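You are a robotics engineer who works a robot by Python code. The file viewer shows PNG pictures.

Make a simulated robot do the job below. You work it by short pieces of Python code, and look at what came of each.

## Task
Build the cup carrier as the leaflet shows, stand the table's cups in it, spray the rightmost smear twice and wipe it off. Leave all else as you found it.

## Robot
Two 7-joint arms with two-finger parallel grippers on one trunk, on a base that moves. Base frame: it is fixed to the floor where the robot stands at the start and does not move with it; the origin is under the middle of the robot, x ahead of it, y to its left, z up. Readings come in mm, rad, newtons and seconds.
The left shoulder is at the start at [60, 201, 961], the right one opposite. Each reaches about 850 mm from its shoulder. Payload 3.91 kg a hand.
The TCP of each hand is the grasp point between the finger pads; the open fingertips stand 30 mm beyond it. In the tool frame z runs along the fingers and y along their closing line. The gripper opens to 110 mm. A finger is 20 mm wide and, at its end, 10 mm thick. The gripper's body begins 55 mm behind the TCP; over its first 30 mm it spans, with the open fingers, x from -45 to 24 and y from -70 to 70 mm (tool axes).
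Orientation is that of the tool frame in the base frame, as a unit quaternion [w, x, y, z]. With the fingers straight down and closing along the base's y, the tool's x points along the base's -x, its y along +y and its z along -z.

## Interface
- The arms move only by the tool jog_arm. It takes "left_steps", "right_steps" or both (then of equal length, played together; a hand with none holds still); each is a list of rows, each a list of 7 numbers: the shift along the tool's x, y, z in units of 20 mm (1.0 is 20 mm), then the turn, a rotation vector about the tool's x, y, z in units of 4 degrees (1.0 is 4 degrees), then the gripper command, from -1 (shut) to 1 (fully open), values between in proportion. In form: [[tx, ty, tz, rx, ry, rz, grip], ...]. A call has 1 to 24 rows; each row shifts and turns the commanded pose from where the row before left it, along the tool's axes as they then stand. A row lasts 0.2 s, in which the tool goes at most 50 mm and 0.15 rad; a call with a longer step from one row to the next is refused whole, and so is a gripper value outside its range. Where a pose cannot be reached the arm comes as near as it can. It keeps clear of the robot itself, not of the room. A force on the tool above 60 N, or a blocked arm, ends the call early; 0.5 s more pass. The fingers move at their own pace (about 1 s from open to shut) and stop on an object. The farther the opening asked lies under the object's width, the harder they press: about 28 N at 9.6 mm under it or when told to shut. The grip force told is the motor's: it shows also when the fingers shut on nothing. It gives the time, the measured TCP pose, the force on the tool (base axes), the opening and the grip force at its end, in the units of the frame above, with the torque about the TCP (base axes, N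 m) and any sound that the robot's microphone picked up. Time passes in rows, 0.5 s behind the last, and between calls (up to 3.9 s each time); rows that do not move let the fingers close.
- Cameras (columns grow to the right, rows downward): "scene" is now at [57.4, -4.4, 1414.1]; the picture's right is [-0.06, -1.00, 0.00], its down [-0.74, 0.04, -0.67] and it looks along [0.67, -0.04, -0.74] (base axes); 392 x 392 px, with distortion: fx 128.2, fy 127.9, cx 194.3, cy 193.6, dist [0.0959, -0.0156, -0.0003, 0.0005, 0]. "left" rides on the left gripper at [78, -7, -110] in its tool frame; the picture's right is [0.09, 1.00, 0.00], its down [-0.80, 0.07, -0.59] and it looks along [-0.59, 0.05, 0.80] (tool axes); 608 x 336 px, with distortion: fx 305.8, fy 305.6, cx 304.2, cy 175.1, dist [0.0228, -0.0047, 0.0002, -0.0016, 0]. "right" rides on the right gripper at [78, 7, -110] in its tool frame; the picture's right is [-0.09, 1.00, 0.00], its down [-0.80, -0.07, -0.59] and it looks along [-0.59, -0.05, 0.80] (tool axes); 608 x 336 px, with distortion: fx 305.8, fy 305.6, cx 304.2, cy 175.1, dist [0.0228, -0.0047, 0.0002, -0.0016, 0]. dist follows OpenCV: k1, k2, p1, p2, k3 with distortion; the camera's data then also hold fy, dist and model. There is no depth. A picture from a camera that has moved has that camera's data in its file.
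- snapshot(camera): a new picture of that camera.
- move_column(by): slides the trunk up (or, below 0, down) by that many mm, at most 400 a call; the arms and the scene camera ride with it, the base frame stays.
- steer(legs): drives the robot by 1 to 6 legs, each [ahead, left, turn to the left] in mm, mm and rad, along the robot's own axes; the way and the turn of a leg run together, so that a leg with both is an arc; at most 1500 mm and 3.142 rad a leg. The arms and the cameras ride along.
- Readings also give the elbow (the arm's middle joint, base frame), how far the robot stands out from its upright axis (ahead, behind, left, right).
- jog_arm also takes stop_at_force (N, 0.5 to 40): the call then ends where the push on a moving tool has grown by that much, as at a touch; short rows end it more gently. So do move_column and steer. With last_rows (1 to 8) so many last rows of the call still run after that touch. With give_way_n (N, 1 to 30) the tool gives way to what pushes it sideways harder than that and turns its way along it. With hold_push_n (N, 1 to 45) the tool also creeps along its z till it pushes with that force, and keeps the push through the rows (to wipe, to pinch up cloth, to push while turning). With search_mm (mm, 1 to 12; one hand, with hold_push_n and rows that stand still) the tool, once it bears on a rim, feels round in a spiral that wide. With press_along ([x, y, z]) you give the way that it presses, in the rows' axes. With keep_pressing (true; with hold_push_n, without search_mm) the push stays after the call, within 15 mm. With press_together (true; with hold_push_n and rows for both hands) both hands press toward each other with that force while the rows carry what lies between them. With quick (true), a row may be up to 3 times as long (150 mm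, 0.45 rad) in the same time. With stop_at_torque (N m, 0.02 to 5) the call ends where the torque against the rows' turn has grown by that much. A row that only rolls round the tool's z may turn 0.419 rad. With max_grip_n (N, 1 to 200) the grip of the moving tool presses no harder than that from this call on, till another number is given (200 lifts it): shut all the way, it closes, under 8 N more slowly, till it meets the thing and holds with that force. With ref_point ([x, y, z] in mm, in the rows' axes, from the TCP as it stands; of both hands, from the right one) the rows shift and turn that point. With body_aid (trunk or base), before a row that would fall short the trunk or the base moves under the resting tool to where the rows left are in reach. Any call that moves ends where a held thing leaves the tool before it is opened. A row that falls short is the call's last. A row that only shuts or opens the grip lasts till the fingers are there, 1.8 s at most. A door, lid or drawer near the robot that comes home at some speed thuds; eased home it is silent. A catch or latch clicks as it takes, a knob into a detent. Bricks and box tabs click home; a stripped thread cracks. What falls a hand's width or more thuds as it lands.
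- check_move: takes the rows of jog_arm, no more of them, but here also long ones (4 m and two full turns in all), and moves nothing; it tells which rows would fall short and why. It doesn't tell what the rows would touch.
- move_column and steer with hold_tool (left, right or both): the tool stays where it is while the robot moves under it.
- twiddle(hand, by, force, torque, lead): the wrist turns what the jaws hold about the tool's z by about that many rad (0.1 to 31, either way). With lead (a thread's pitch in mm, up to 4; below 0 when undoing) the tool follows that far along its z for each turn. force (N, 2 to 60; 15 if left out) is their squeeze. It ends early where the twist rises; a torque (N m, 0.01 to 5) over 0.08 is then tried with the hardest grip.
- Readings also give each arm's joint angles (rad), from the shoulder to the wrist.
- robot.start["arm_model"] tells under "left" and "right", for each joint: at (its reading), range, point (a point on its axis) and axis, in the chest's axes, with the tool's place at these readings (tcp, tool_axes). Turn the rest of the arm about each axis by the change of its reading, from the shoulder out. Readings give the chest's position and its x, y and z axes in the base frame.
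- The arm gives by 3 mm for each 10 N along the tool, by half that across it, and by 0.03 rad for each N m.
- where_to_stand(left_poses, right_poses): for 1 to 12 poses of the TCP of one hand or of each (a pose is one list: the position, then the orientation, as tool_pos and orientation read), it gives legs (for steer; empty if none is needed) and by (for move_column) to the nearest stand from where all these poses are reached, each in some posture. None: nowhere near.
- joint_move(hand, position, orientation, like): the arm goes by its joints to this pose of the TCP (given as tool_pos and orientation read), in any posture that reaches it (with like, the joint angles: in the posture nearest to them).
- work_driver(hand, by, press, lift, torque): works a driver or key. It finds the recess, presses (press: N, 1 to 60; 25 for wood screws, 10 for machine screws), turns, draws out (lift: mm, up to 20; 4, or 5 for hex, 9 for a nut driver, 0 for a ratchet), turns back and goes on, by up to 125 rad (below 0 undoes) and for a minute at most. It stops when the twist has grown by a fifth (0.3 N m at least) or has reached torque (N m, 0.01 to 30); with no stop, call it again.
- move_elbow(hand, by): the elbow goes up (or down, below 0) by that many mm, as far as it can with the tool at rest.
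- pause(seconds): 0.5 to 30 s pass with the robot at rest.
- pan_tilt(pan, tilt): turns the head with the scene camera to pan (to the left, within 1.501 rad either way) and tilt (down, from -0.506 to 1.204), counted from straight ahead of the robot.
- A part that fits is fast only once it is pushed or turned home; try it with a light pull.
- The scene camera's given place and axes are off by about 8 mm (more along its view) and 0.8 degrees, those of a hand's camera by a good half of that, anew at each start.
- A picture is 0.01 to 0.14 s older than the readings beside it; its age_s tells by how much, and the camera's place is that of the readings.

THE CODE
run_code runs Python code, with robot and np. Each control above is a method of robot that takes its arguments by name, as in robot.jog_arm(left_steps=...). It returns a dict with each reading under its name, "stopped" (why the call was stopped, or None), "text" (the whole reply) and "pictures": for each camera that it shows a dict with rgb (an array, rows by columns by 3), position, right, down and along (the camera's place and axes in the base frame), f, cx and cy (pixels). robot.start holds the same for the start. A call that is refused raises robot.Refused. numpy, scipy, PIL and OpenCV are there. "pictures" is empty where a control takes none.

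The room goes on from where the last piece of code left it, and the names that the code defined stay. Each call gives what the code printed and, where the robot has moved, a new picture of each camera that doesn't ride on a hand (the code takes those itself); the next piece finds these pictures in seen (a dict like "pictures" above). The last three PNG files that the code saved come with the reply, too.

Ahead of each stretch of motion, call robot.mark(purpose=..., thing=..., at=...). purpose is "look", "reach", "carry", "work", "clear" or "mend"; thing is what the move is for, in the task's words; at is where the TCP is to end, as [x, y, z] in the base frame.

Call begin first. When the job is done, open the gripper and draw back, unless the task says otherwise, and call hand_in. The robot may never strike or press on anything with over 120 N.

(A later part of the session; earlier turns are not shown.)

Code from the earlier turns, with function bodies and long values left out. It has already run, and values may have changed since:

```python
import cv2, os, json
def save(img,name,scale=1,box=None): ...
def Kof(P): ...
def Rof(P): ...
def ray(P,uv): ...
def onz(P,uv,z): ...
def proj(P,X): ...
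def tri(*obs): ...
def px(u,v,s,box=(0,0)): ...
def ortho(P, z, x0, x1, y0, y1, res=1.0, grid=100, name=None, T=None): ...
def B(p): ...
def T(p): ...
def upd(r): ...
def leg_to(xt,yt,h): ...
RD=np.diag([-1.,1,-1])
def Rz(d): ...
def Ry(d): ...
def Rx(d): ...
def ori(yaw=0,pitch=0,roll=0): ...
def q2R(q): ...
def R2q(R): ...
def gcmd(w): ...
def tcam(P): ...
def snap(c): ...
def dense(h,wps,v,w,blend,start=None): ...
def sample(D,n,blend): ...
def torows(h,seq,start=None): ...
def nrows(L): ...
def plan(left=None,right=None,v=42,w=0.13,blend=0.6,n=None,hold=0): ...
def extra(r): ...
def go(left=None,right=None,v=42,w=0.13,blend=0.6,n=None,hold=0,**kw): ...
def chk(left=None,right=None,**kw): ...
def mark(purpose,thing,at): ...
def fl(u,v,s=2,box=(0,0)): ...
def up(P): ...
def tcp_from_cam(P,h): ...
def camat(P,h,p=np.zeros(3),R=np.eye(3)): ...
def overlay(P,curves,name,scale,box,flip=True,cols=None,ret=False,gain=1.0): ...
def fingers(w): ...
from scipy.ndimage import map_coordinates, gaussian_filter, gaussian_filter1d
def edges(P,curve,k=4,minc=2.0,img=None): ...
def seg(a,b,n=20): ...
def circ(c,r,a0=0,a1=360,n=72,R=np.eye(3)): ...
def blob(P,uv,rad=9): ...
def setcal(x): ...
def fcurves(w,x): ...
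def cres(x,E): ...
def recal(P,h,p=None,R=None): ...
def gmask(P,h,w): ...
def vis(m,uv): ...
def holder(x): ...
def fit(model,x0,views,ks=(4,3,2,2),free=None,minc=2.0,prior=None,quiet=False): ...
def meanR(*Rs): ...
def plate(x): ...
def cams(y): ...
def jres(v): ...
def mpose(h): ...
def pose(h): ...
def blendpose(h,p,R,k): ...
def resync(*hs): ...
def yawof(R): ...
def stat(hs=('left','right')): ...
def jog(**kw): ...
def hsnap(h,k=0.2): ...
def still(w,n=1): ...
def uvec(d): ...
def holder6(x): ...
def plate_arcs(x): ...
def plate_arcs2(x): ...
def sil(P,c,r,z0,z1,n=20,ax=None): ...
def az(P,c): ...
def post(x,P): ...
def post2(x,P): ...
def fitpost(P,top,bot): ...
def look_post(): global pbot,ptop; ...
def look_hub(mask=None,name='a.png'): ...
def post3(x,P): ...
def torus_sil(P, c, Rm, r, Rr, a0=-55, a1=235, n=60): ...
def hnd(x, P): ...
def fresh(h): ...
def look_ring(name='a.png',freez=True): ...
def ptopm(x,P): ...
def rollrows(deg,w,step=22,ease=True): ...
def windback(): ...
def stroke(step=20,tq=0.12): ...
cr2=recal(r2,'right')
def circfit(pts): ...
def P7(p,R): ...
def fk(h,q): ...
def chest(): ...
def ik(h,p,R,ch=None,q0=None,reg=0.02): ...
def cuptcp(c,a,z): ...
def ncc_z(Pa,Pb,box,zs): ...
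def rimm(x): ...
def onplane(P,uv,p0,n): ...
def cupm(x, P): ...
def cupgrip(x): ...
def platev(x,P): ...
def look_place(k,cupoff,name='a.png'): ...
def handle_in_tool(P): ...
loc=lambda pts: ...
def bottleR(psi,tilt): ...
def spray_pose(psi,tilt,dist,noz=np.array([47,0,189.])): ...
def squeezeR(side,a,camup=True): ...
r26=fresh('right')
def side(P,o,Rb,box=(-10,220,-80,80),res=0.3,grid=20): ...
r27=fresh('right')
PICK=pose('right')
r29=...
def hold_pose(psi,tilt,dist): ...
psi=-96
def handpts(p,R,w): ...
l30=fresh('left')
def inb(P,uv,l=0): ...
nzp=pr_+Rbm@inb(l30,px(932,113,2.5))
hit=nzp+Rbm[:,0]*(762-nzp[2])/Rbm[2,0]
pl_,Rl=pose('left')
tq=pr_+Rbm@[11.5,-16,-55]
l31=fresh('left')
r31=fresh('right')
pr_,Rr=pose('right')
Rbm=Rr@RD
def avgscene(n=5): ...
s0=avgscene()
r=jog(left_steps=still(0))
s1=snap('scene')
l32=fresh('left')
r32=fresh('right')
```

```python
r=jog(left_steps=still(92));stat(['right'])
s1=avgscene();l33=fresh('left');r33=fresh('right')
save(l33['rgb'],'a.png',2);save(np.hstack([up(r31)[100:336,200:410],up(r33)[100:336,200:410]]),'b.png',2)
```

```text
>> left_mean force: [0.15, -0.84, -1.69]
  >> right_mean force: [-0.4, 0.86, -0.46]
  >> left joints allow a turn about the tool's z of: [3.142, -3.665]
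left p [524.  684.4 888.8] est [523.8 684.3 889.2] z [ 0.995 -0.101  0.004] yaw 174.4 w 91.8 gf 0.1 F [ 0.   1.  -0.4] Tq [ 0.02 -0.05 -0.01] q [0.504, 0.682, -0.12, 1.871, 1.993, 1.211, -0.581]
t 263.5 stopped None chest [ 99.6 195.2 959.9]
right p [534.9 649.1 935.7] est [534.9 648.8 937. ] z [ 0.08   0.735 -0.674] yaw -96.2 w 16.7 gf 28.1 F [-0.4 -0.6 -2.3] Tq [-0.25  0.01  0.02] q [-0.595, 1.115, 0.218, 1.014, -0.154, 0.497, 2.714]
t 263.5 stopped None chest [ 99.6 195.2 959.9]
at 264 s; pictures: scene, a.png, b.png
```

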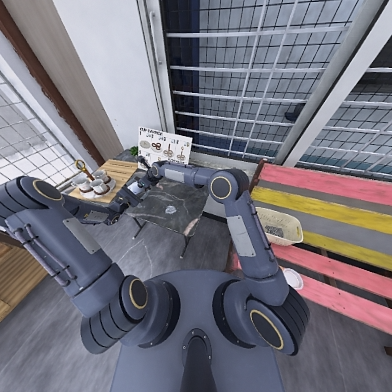

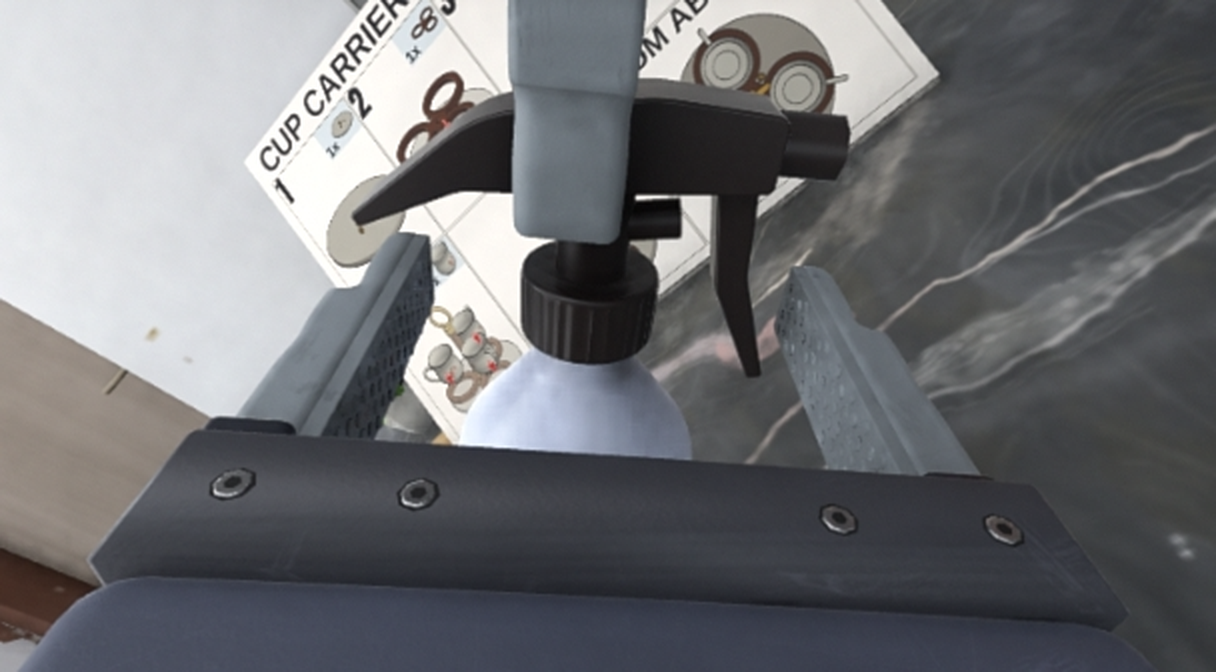

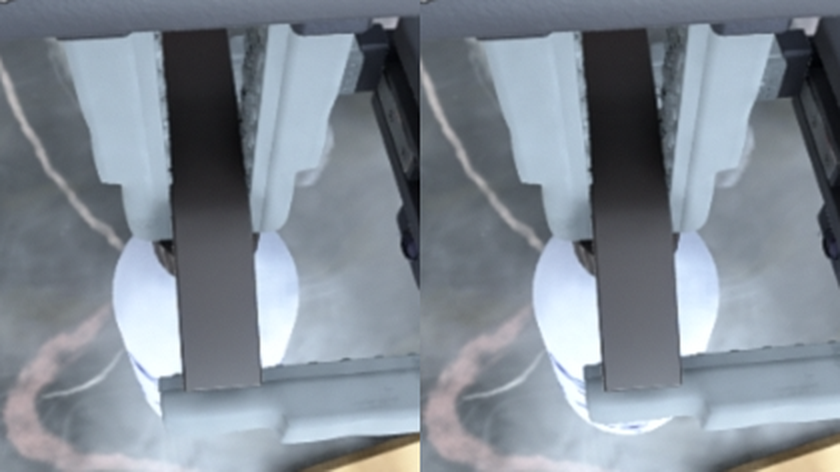

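```python
r=jog(left_steps=still(0))
r=jog(left_steps=still(96))
s2=avgscene()
ims=[ortho(s,762,420,620,390,620,0.5,grid=0).astype(float) for s in (s0,s1,s2)]
ims=[i*ims[0].mean()/i.mean() for i in ims]
save(np.clip(np.vstack([np.hstack(ims),np.hstack([ims[0]*0,128+3*(ims[1]-ims[0]),128+3*(ims[2]-ims[1])])]),0,255).astype('u1'),'a.png')
```

```text
>> left_mean force: [-0.23, -0.44, -0.24]
  >> right_mean force: [0.19, 0.65, 0.67]
  >> left joints allow a turn about the tool's z of: [3.142, -3.665]
  >> heard: click
left p [524.4 684.8 888.6] est [523.9 684.4 889.1] z [ 0.994 -0.105 -0.002] yaw 173.8 w 45.2 gf 28.0 F [0.3 0.2 0.9] Tq [ 0.06 -0.02 -0.03] q [0.503, 0.679, -0.122, 1.869, 1.99, 1.203, -0.576]
t 265.3 stopped None chest [ 99.6 195.2 959.9]
  >> left_mean force: [-0.31, -0.9, -2.9]
  >> right_mean force: [0.02, 0.68, 0.46]
  >> left joints allow a turn about the tool's z of: [3.142, -3.665]
left p [523.1 685.6 889.9] est [523.7 684.7 889.3] z [ 0.994 -0.108  0.   ] yaw 173.8 w 96.2 gf 0.3 F [0.3 0.3 0.9] Tq [ 0.03 -0.    0.01] q [0.503, 0.677, -0.122, 1.866, 1.984, 1.203, -0.567]
t 266.3 stopped None chest [ 99.6 195.2 959.9]
at 266 s; pictures: scene, a.png
```

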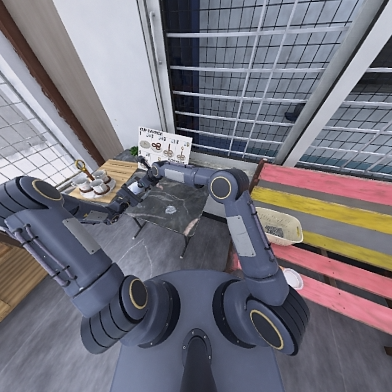

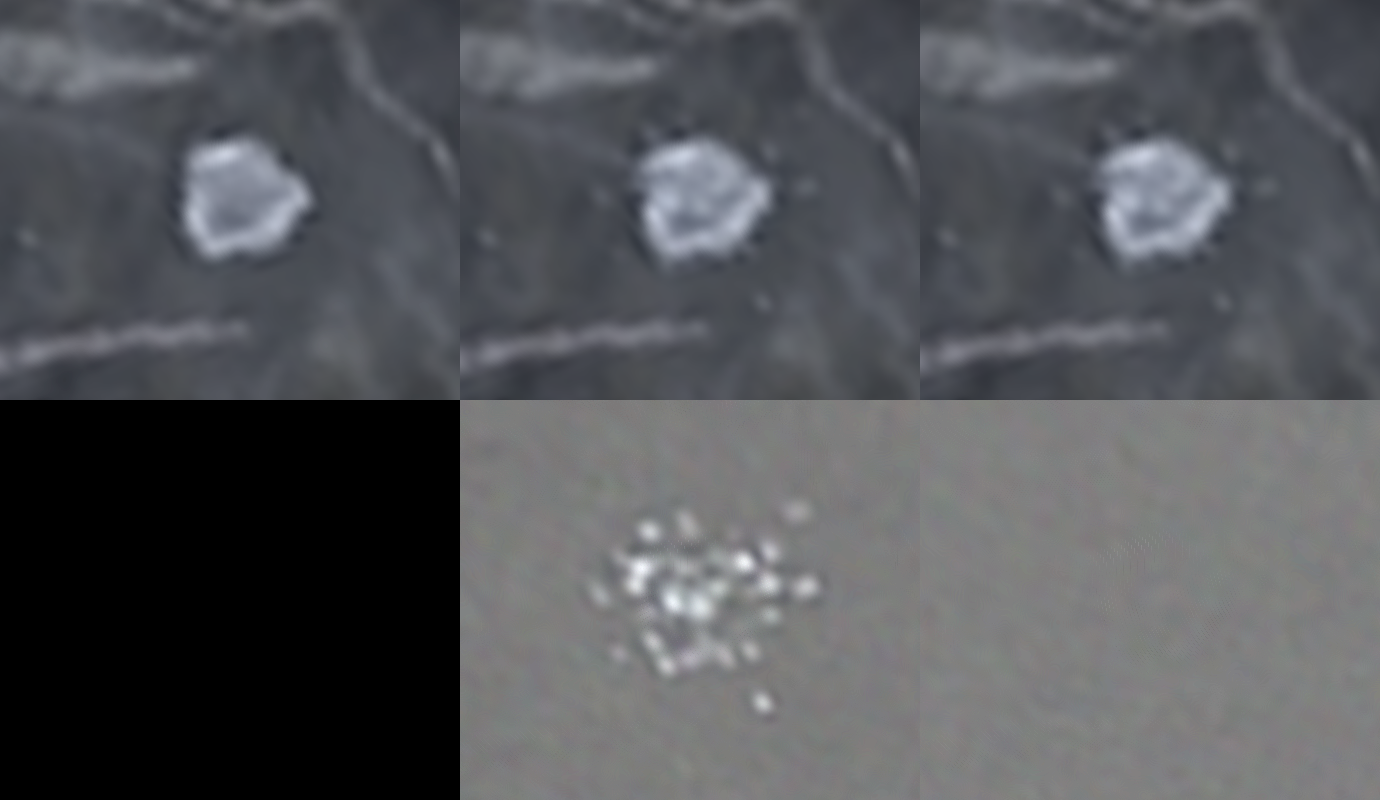

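```python
s3=avgscene(10)
def crop(s): return s['rgb'][192:228,150:192].astype(float)
a,b,c,d=[crop(s) for s in (s0,s1,s2,s3)]
def nrm(x,y):
    return x*np.median(y/x,axis=(0,1))
D=[128+3*(nrm(b,a)-a),128+12*(nrm(c,b)-b),128+12*(nrm(d,b)-b),128+12*(nrm(d,c)-c)]
print([np.std(x).round(1) for x in D])
save(cv2.resize(np.clip(np.vstack([np.hstack([a,b,c,d]),np.hstack(D)]),0,255).astype('u1'),None,fx=9,fy=9,interpolation=cv2.INTER_NEAREST),'a.png')
f1=s1['rgb'].astype(float);f3=s3['rgb'].astype(float);save(np.clip(128+5*(nrm(f3+1,f1+1)-f1-1),0,255).astype('u1'),'b.png',3)
```

```text
[np.float64(11.2), np.float64(8.4), np.float64(8.1), np.float64(6.7)]
at 266 s; pictures: a.png, b.png
```

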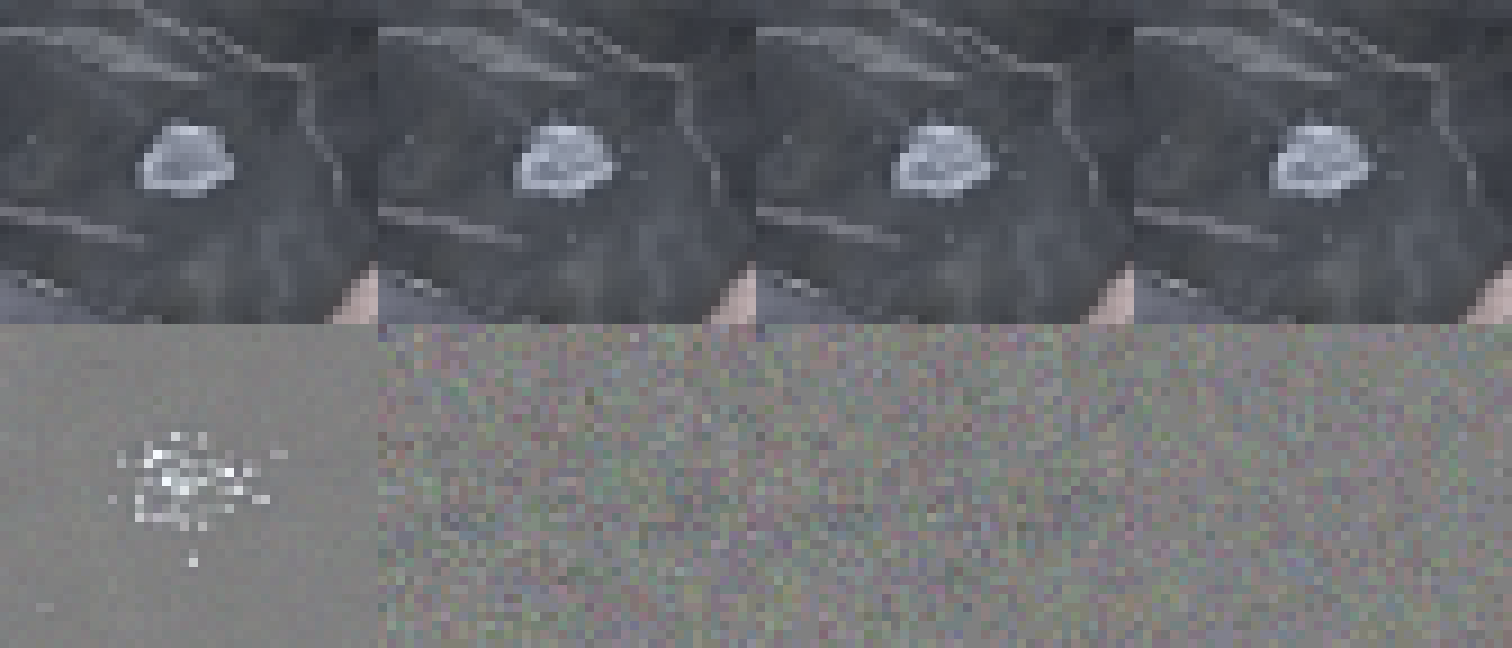

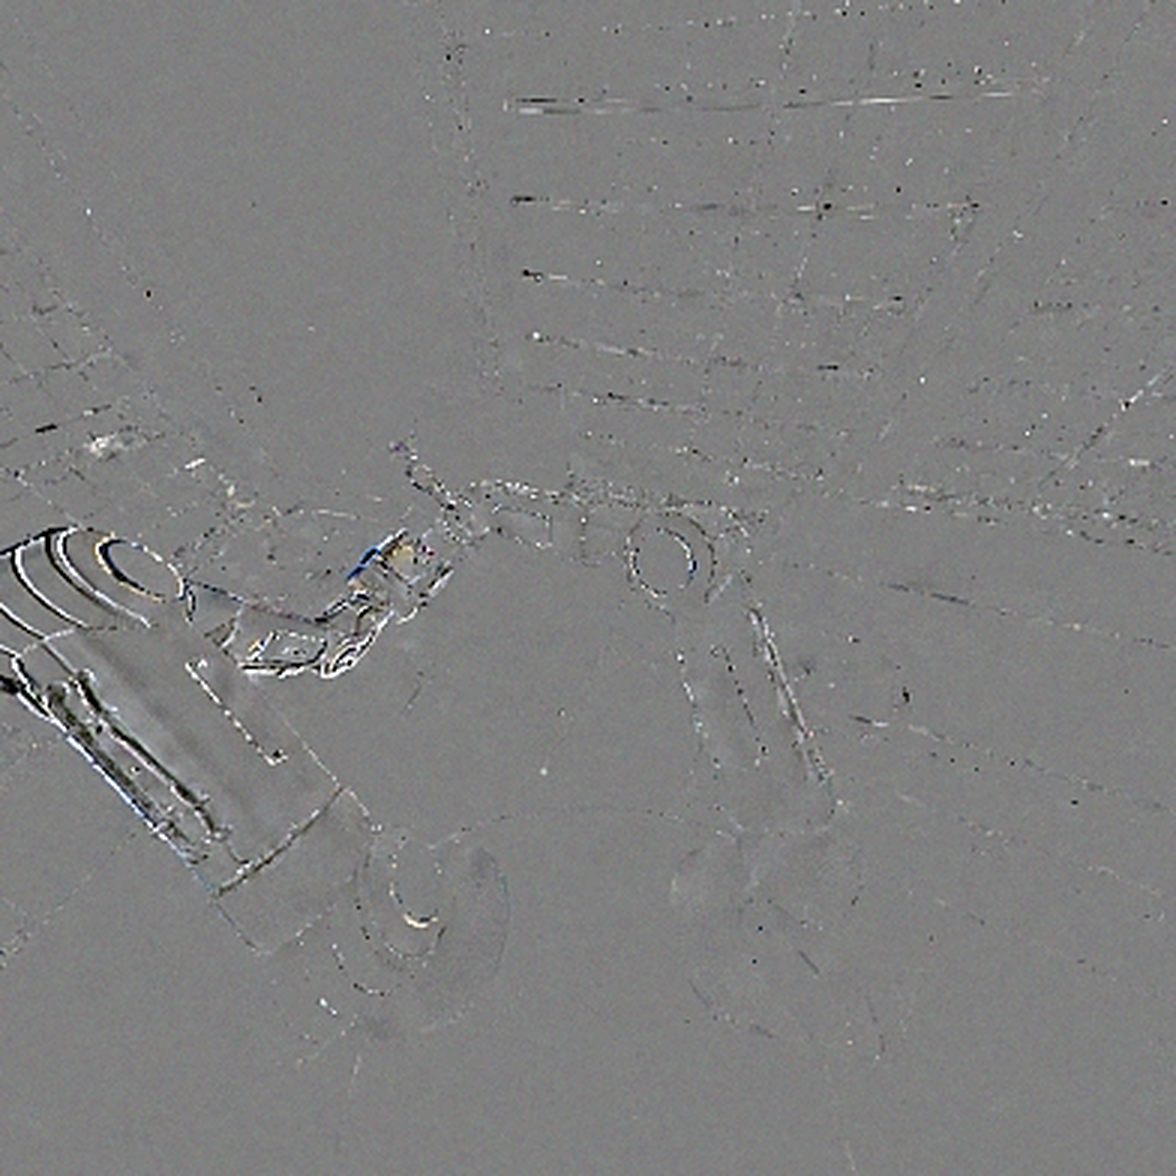

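```python
def aimR(azim,dep):
    z=np.cos(np.radians(dep))*uvec(azim)+[0,0,-np.sin(np.radians(dep))];x=np.sin(np.radians(dep))*uvec(azim)+[0,0,np.cos(np.radians(dep))];return np.stack([x,np.cross(z,x),z],1)
pl_,Rl=pose('left');PARK=np.array([375,715,925.])
wpL=[(pl_-Rl[:,2]*70,Rl,100,24),(PARK,aimR(-56,23),110)]
c=chk(left=wpL,w=0.14)
mark('clear','trigger of the spray bottle',PARK)
if 'every row' in c['text']: go(left=wpL,w=0.14,blend=0.4,hold=1)
l34=fresh('left');l34['rgb']=np.mean([snap('left')['rgb'] for _ in range(5)],0).astype('u1')
save(l34['rgb'],'a.png',2.5);ortho(l34,762,430,610,400,610,0.2,grid=20,name='b.png');
```

```text
13 rows: every row is in reach
  >> left joints allow a turn about the tool's z of: [4.014, -2.269]
left p [375.9 715.2 924.1] est [375.2 715.1 924.8] z [ 0.512 -0.76  -0.399] yaw 124.1 w 110.2 gf 0.0 F [-0.5  0.2 -0.9] Tq [ 0.03 -0.02  0.03] q [0.557, 0.588, -0.379, 1.372, 0.86, 1.752, 0.761]
t 269.4 stopped None chest [ 99.4 195.4 959.9]
at 269 s; pictures: scene, a.png, b.png
```

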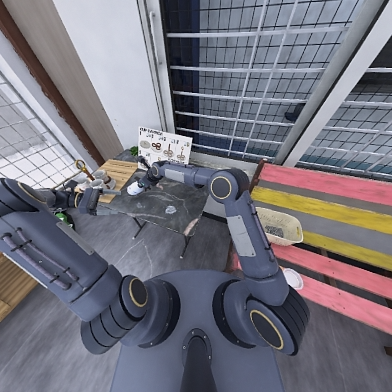

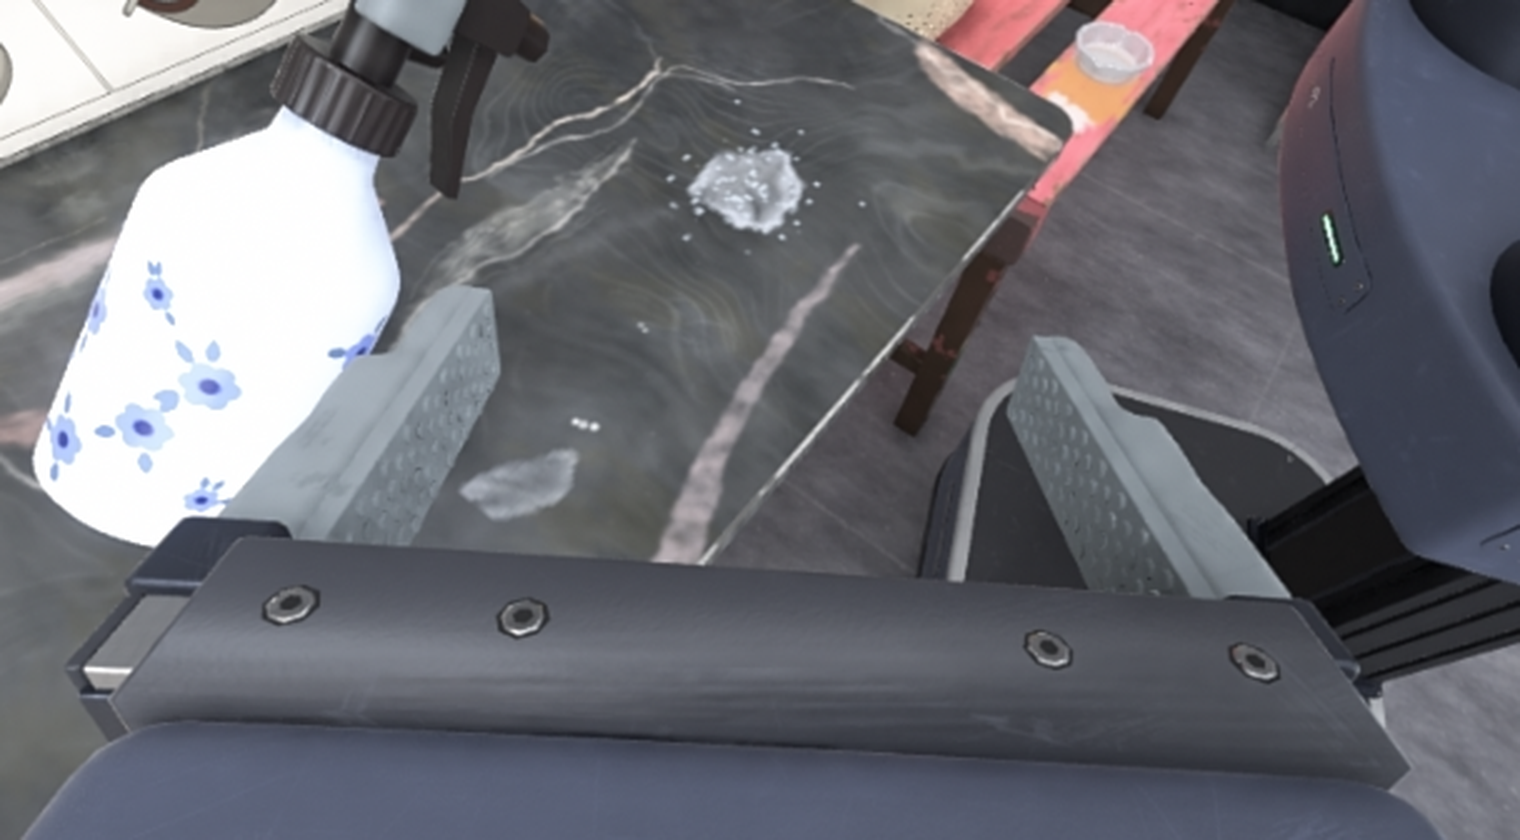

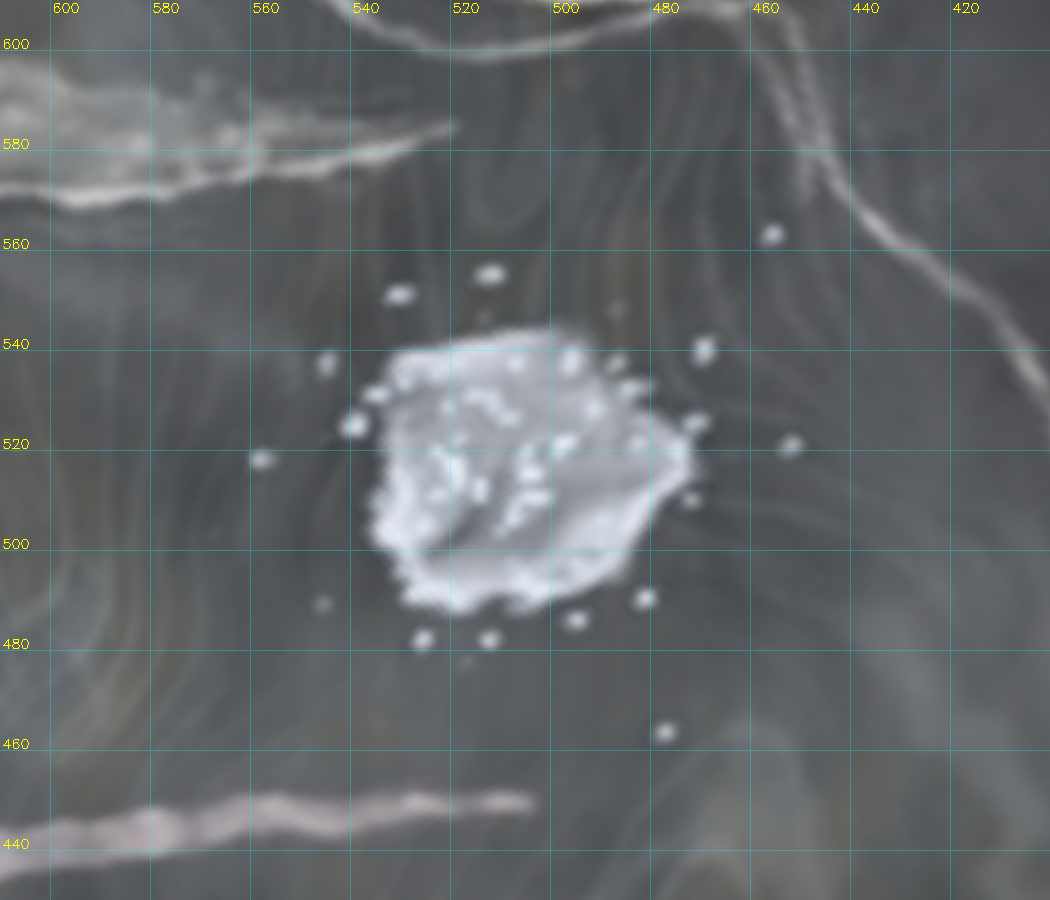

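```python
pk,Rk_=PICK;Rk_=ori(-10.7)
wpR=[([550,470,1005],bottleR(psi+18,25)@RD,0,30),([640,170,1018],ori(-35)),(pk+[-8,20,180],Rk_),(pk+[0,0,130],Rk_,None,30),(pk+[0,0,22],Rk_,None,28)]
c=chk(right=wpR,w=0.12)
mark('carry','spray bottle',pk)
if 'every row' in c['text']: r=go(right=wpR,w=0.12)
r35=fresh('right');print(r35['tp']);save(up(r35),'a.png',2)
```

```text
29 rows: every row is in reach
  >> right joints allow a turn about the tool's z of: [1.92, -4.538]
right p [ 645.4  171.3 1012. ] est [ 645.4  171.3 1012. ] z [-0.006  0.013 -1.   ] yaw -35.2 w 16.6 gf 27.2 F [ 0.3  1.1 -1.5] Tq [ 0.02 -0.   -0.02] q [0.037, 0.464, 0.328, 1.318, -0.469, 1.484, 1.292]
t 273.6 stopped None chest [ 99.3 193.5 960.3]
  >> right joints allow a turn about the tool's z of: [3.491, -3.491]
right p [740.1 -82.4 687.4] est [740.1 -82.4 687.4] z [-0.002  0.002 -1.   ] yaw -10.6 w 16.6 gf 28.2 F [ 1.2  0.2 -2.4] Tq [0.01 0.   0.02] q [0.674, 0.93, 0.209, 1.232, -0.606, 0.887, 0.333]
t 276.7 stopped None chest [101.4 191.8 960.1]
[739.799 -82.519 688.615]
at 277 s; pictures: scene, a.png
```

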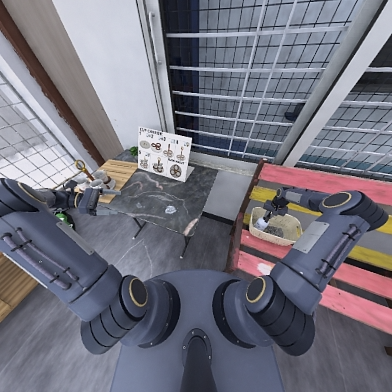

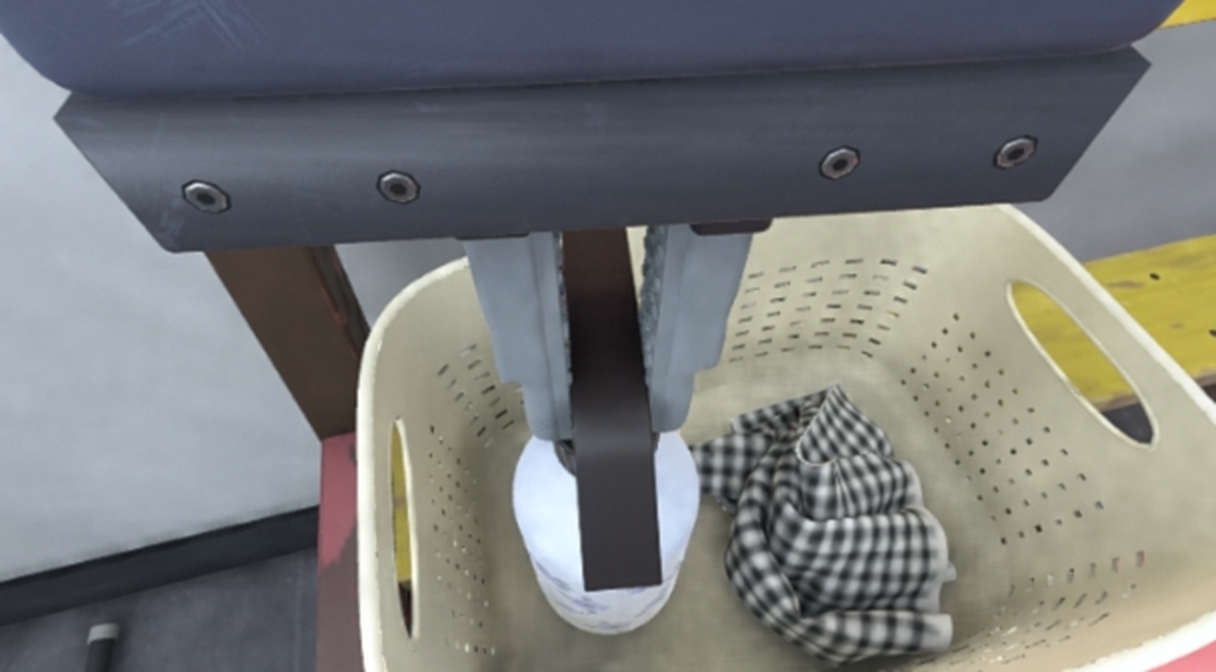

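```python
p,R=pose('right')
r=go(right=[(p+[0,5,-8],R,0),(p+[0,5,-26],R,0)],v=3,stop_at_force=4)
r36=fresh('right');print(r36['tp']);save(up(r36),'a.png',2)
```

```text
>> right joints allow a turn about the tool's z of: [3.491, -3.491]
  >> stopped in row 10 (right hand): the force on the tool changed by as much as was asked; the commanded pose now lies on the row's line, as far along as the tool got
right p [740.4 -76.8 670.9] est [740.4 -76.8 670.9] z [-0.004  0.006 -1.   ] yaw -10.6 w 16.6 gf 27.7 F [ 0.5 -0.6 -0.2] Tq [0.   0.02 0.  ] q [0.665, 0.976, 0.195, 1.215, -0.611, 0.862, 0.342]
t 279.3 stopped stopped in row 10 (right hand): the force on the tool changed by as much as was asked; the commanded pose now lies on the row's line, as far along as the tool got chest [101.2 191.9 960.1]
[740.737 -77.148 670.29 ]
at 279 s; pictures: scene, a.png
```

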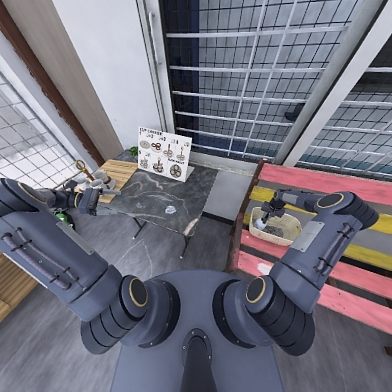

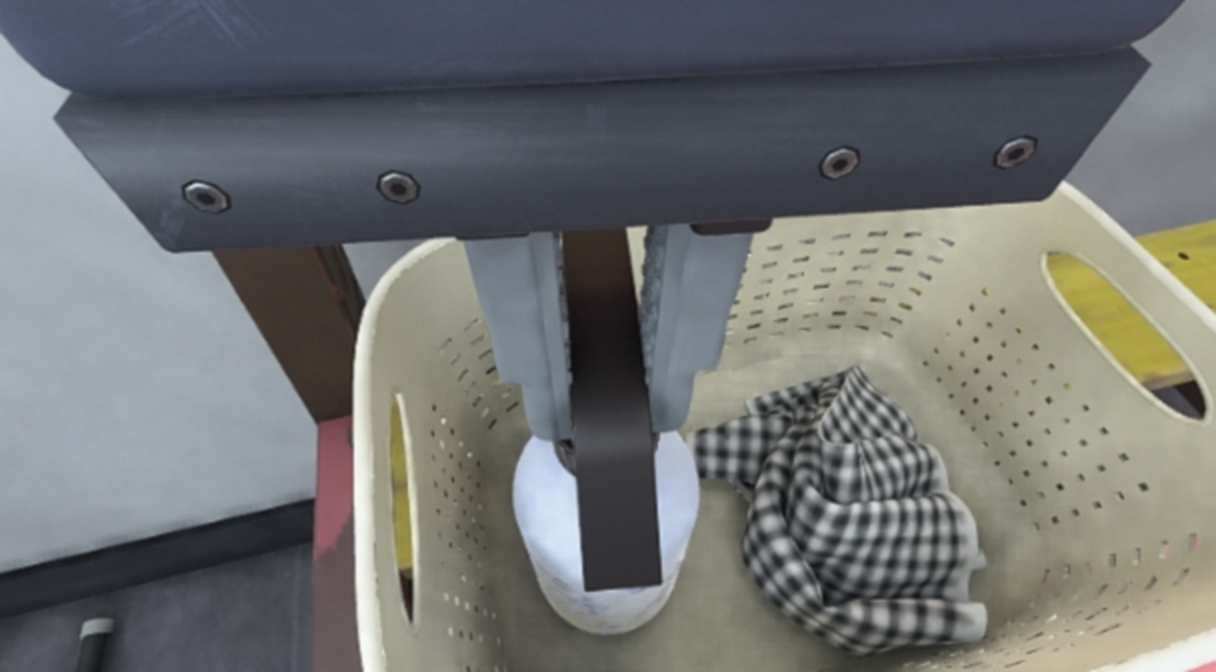

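```python
p,R=pose('right');mark('clear','spray bottle',p+[0,0,50])
jog(right_steps=still(56))
mark('reach','cloth',[718,-193,662])
go(right=[(p+[0,0,52],R,62,22),([726,-170,715],ori(-2),80),([718,-193,662],ori(0),100)],v=34,blend=0.3,hold=1)
```

```text
>> left_mean force: [-0.06, -0.12, 0.05]
  >> right_mean force: [-0.13, -0.41, 0.71]
  >> right joints allow a turn about the tool's z of: [3.491, -3.491]
right p [740.1 -76.8 670.9] est [740.6 -77.1 670.4] z [-0.004  0.006 -1.   ] yaw -10.6 w 55.5 gf 0.0 F [-0.2  0.3 -0.6] Tq [ 0.    0.02 -0.01] q [0.665, 0.974, 0.195, 1.215, -0.609, 0.862, 0.342]
t 280.1 stopped None chest [101.2 191.9 960.1]
  >> right joints allow a turn about the tool's z of: [3.84, -3.142]
right p [ 717.5 -192.1  663.1] est [ 717.9 -192.8  662.3] z [ 0.002 -0.004 -1.   ] yaw -0.2 w 99.8 gf 0.0 F [-0.2  0.3  0.1] Tq [ 0.01 -0.03  0.01] q [0.888, 0.958, 0.23, 1.154, -0.588, 0.864, -0.082]
t 282.7 stopped None chest [101.  191.7 960.1]
at 283 s; pictures: scene
```

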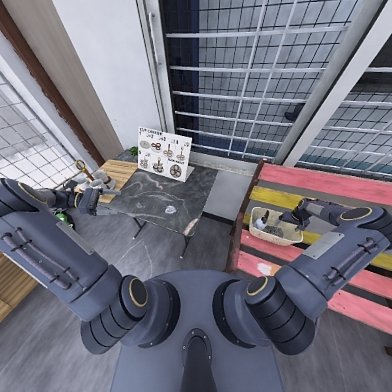

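```python
r37=fresh('right');save(up(r37),'a.png',2.5)
def sweep(Ps,box,zs,res=1.0,sig=5):
    sc=[]
    for z in zs:
        I=[ortho(P,z,*box,res,grid=0).mean(2).astype('f4') for P in Ps]
        I=[i-gaussian_filter(i,6) for i in I];I=[i/np.sqrt(gaussian_filter(i*i,sig)+25) for i in I]
        sc.append(np.mean([gaussian_filter(I[0]*j,sig) for j in I[1:]],0))
    sc=np.array(sc);return np.array(zs)[sc.argmax(0)],sc.max(0)
box=(660,830,-270,-110)
Z,C=sweep([r37,r36,r27,r26,r29],box,np.arange(462,540,1.5))
col=cv2.applyColorMap(np.clip((Z-465)*4,0,255).astype('u1'),cv2.COLORMAP_JET)[...,::-1]*(C>0.5)[...,None]
save(np.hstack([ortho(r37,495,*box,0.25,grid=20),cv2.resize(col.astype('u1'),None,fx=4,fy=4,interpolation=cv2.INTER_NEAREST)]),'b.png')
print('   ',np.arange(-110,-270,-10));
for i in range(0,170,10): print(830-i,np.where(C[i,::10]>0.5,Z[i,::10],0).astype(int))
```

```text
[-110 -120 -130 -140 -150 -160 -170 -180 -190 -200 -210 -220 -230 -240 -250 -260]
830 [  0   0   0   0   0   0   0   0   0   0   0   0   0   0 493 489]
820 [0 0 0 0 0 0 0 0 0 0 0 0 0 0 0 0]
810 [  0   0   0   0   0   0   0   0 477 477   0   0   0   0   0   0]
800 [  0   0   0   0   0   0   0 478 480 480   0   0   0   0   0   0]
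790 [  0   0   0   0 468 469 471   0   0   0   0   0 501   0   0   0]
780 [  0   0   0 495 495 496 498 498   0   0   0 507 501 496   0   0]
770 [  0   0   0   0 489 520   0   0   0 516 510 504 499 495   0   0]
760 [  0   0   0   0   0   0   0   0   0   0 507 502 499   0   0   0]
750 [  0   0   0   0   0 507   0   0 528   0 508 504 499 495 490   0]
740 [  0   0   0   0 505 507 520 520 522   0 507 502 498 490 486   0]
730 [  0   0   0   0 505 505 522 520 519   0 508 504 486 486   0   0]
720 [  0   0   0   0 505 504   0 517 516 513 510 505 502 498 492   0]
710 [  0   0   0   0 505 502   0 498 501 502 501 499 498 495 493   0]
700 [  0   0   0   0   0   0   0   0 495 495 495 493 492 490 486   0]
690 [  0   0   0   0   0   0 505 505 505 505 480 483 481   0   0   0]
680 [  0   0   0   0   0   0   0   0 507 508 510   0   0   0   0   0]
670 [  0   0   0   0   0   0   0   0   0   0 510   0   0   0   0   0]
at 283 s; pictures: a.png, b.png
```

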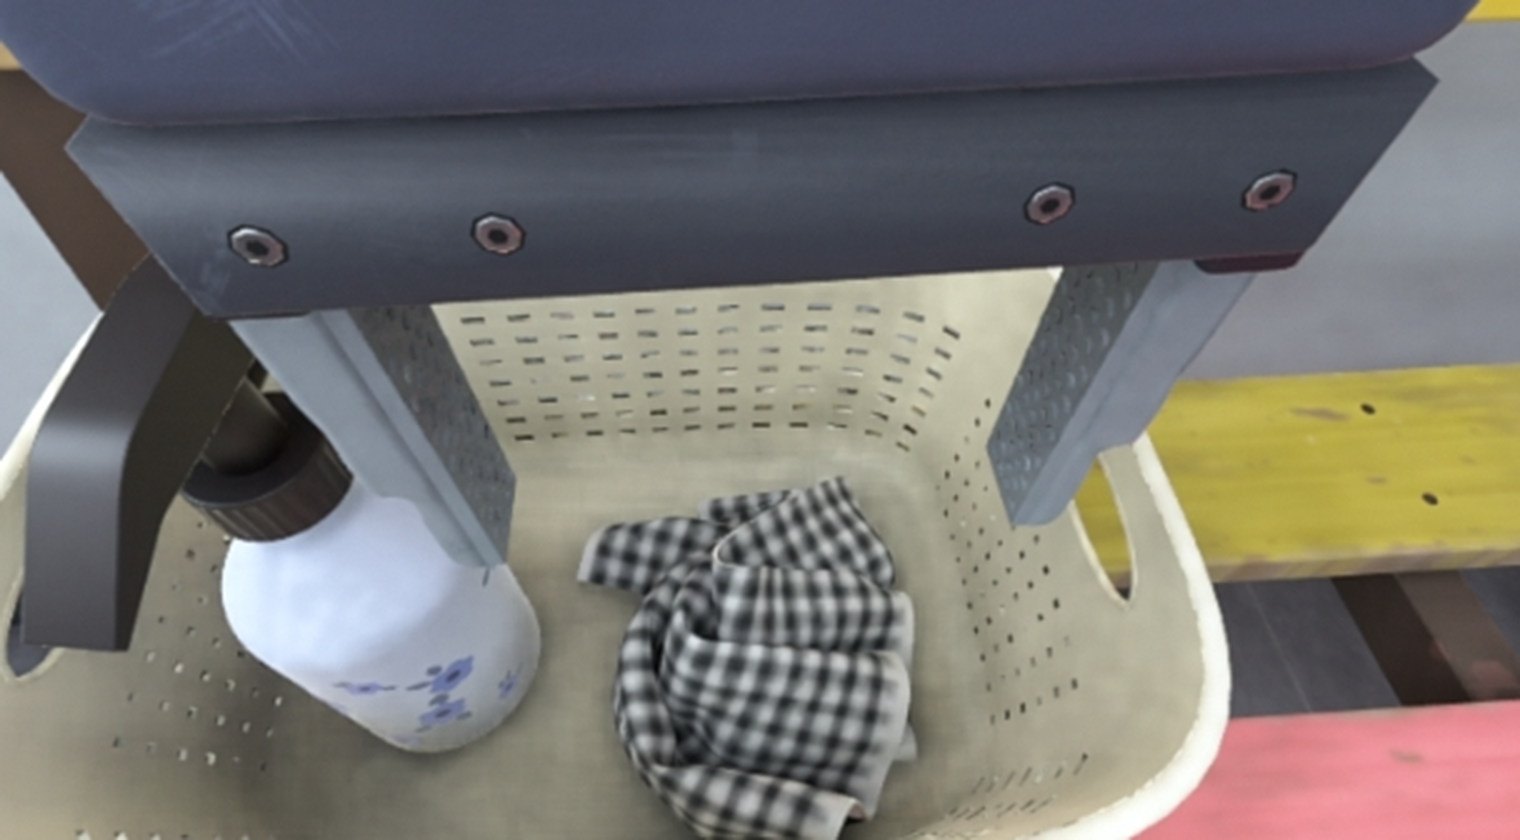

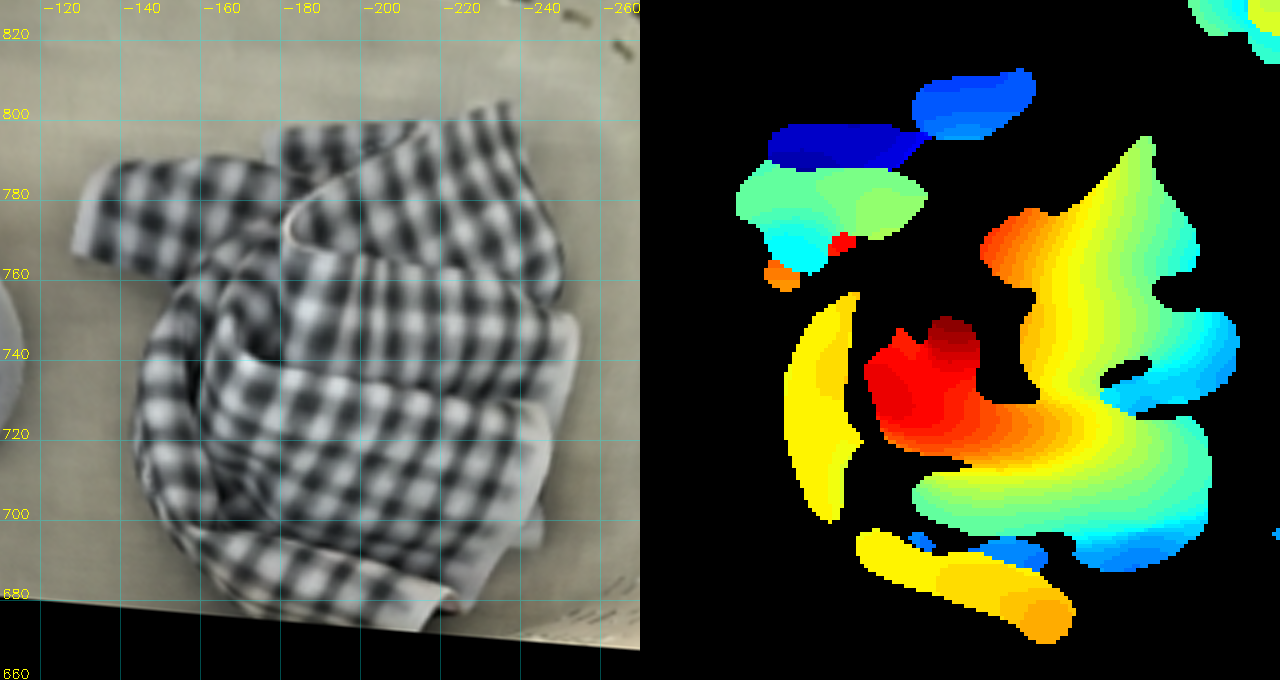

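```python
gc=np.array([743,-191,520.]);Rc=ori(0,-5)
wp=[(gc+[2,0,90],Rc,104),(gc+[1,0,42],Rc,104)]
c=chk(right=wp+[(gc,Rc,104)])
mark('reach','cloth',gc)
go(right=wp,v=28)
r38=fresh('right')
r=go(right=[(gc,Rc,104)],v=5,stop_at_force=3)
r39=fresh('right');save(up(r38),'a.png',2);save(up(r39),'b.png',2.5);save(snap('scene')['rgb'],'c.png',10,(235,180,335,265))
```

```text
5 rows: every row is in reach
  >> right joints allow a turn about the tool's z of: [3.491, -2.967]
right p [ 742.8 -191.8  560.1] est [ 743.7 -191.2  561.5] z [-0.087  0.003 -0.996] yaw 0.3 w 103.7 gf 0.0 F [ 0.8  0.  -1.1] Tq [0.01 0.01 0.  ] q [0.857, 1.325, 0.234, 0.71, -0.6, 1.011, -0.164]
t 284.2 stopped None chest [101.2 191.7 959.9]
  >> right joints allow a turn about the tool's z of: [3.316, -2.793]
right p [ 744.1 -192.1  520.3] est [ 743.3 -191.3  520.1] z [-0.086 -0.005 -0.996] yaw -0.3 w 103.7 gf 0.1 F [-0.9 -0.   0.1] Tq [ 0.01 -0.02 -0.01] q [0.853, 1.447, 0.225, 0.571, -0.597, 1.011, -0.188]
t 286.5 stopped None chest [101.2 191.7 959.9]
at 287 s; pictures: scene, a.png, b.png, c.png
```

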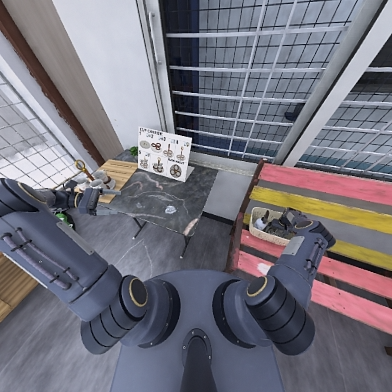

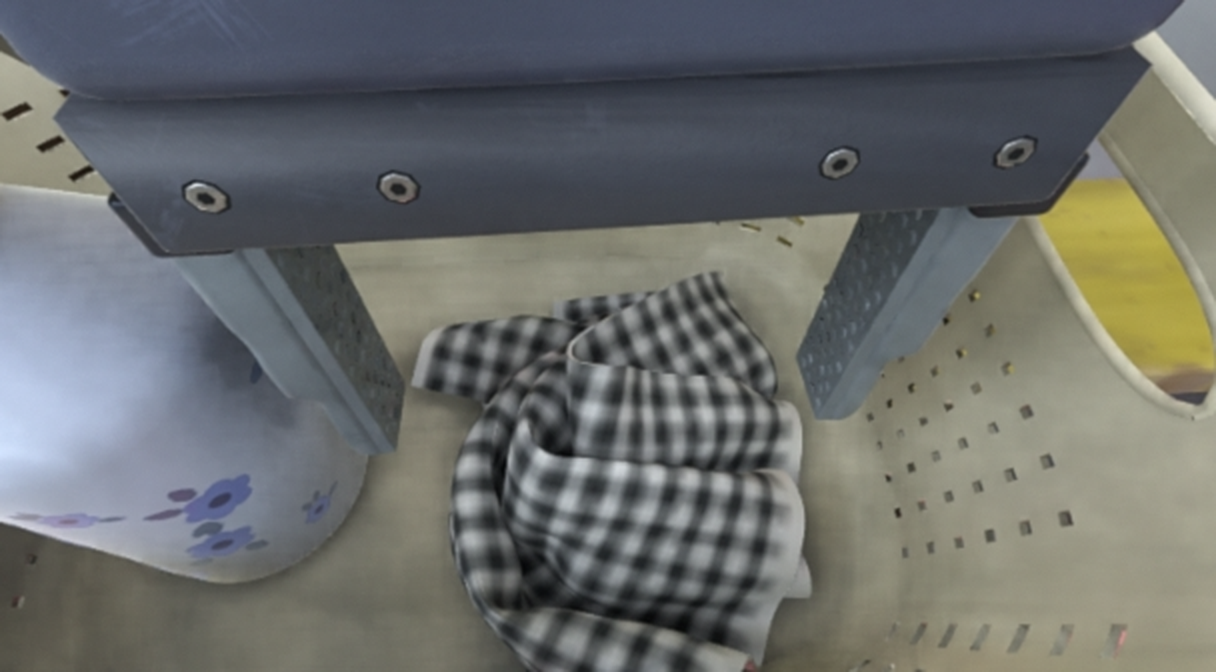

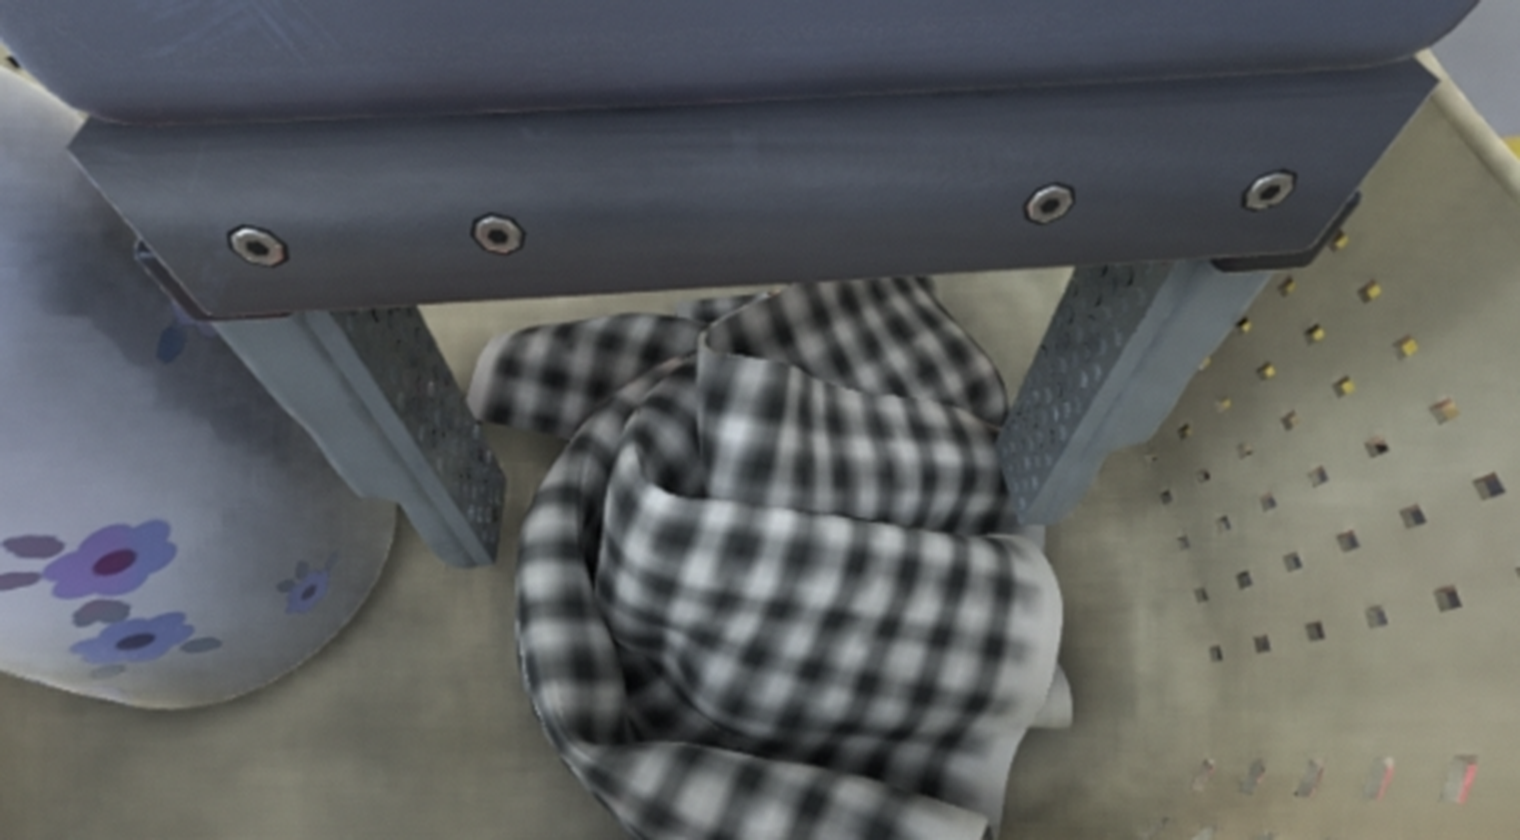

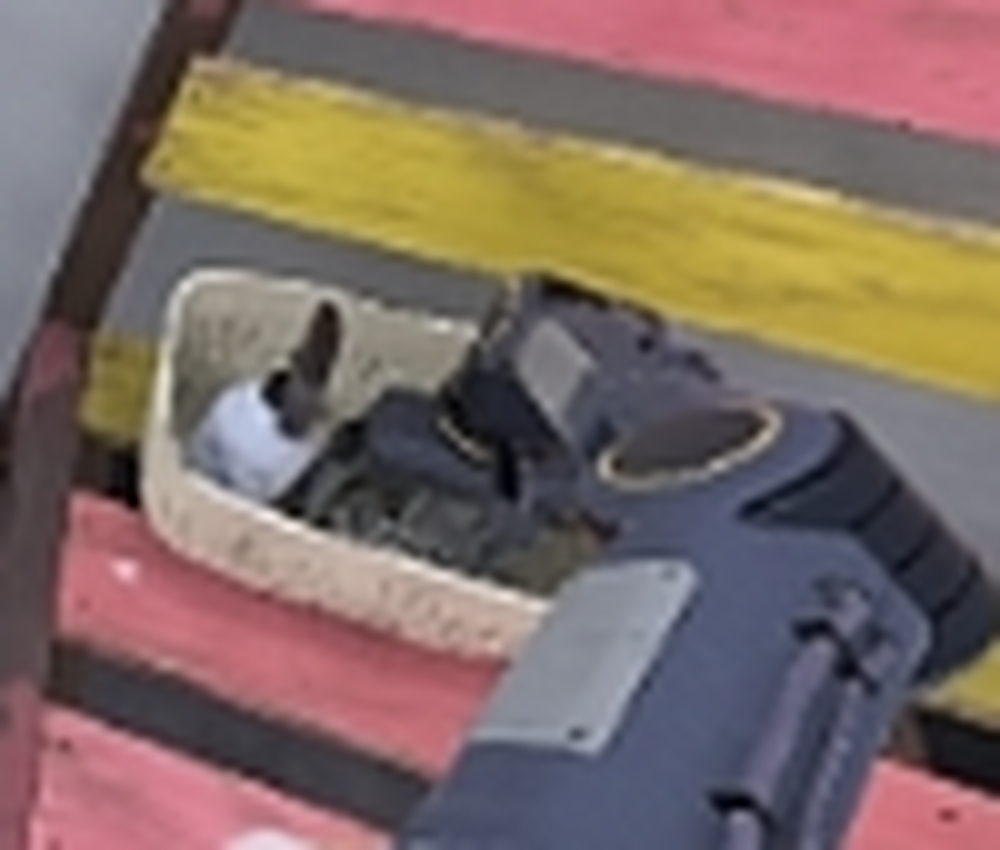

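```python
jog(right_steps=still(0))
r40=fresh('right');CPICK=pose('right');save(up(r40),'a.png',2.5)
```

```text
>> left_mean force: [-0.05, -0.23, -0.06]
  >> right_mean force: [0.03, -0.12, 0.06]
  >> right joints allow a turn about the tool's z of: [3.316, -2.793]
right p [ 743.9 -191.6  520.5] est [ 744.3 -192.4  520.9] z [-0.082 -0.002 -0.997] yaw -0.3 w 4.4 gf 27.9 F [-0.2 -0.5 -0.7] Tq [-0.03  0.01  0.  ] q [0.855, 1.443, 0.225, 0.576, -0.593, 1.005, -0.19]
t 289.9 stopped None chest [101.2 191.7 959.9]
at 291 s; pictures: scene, a.png
```

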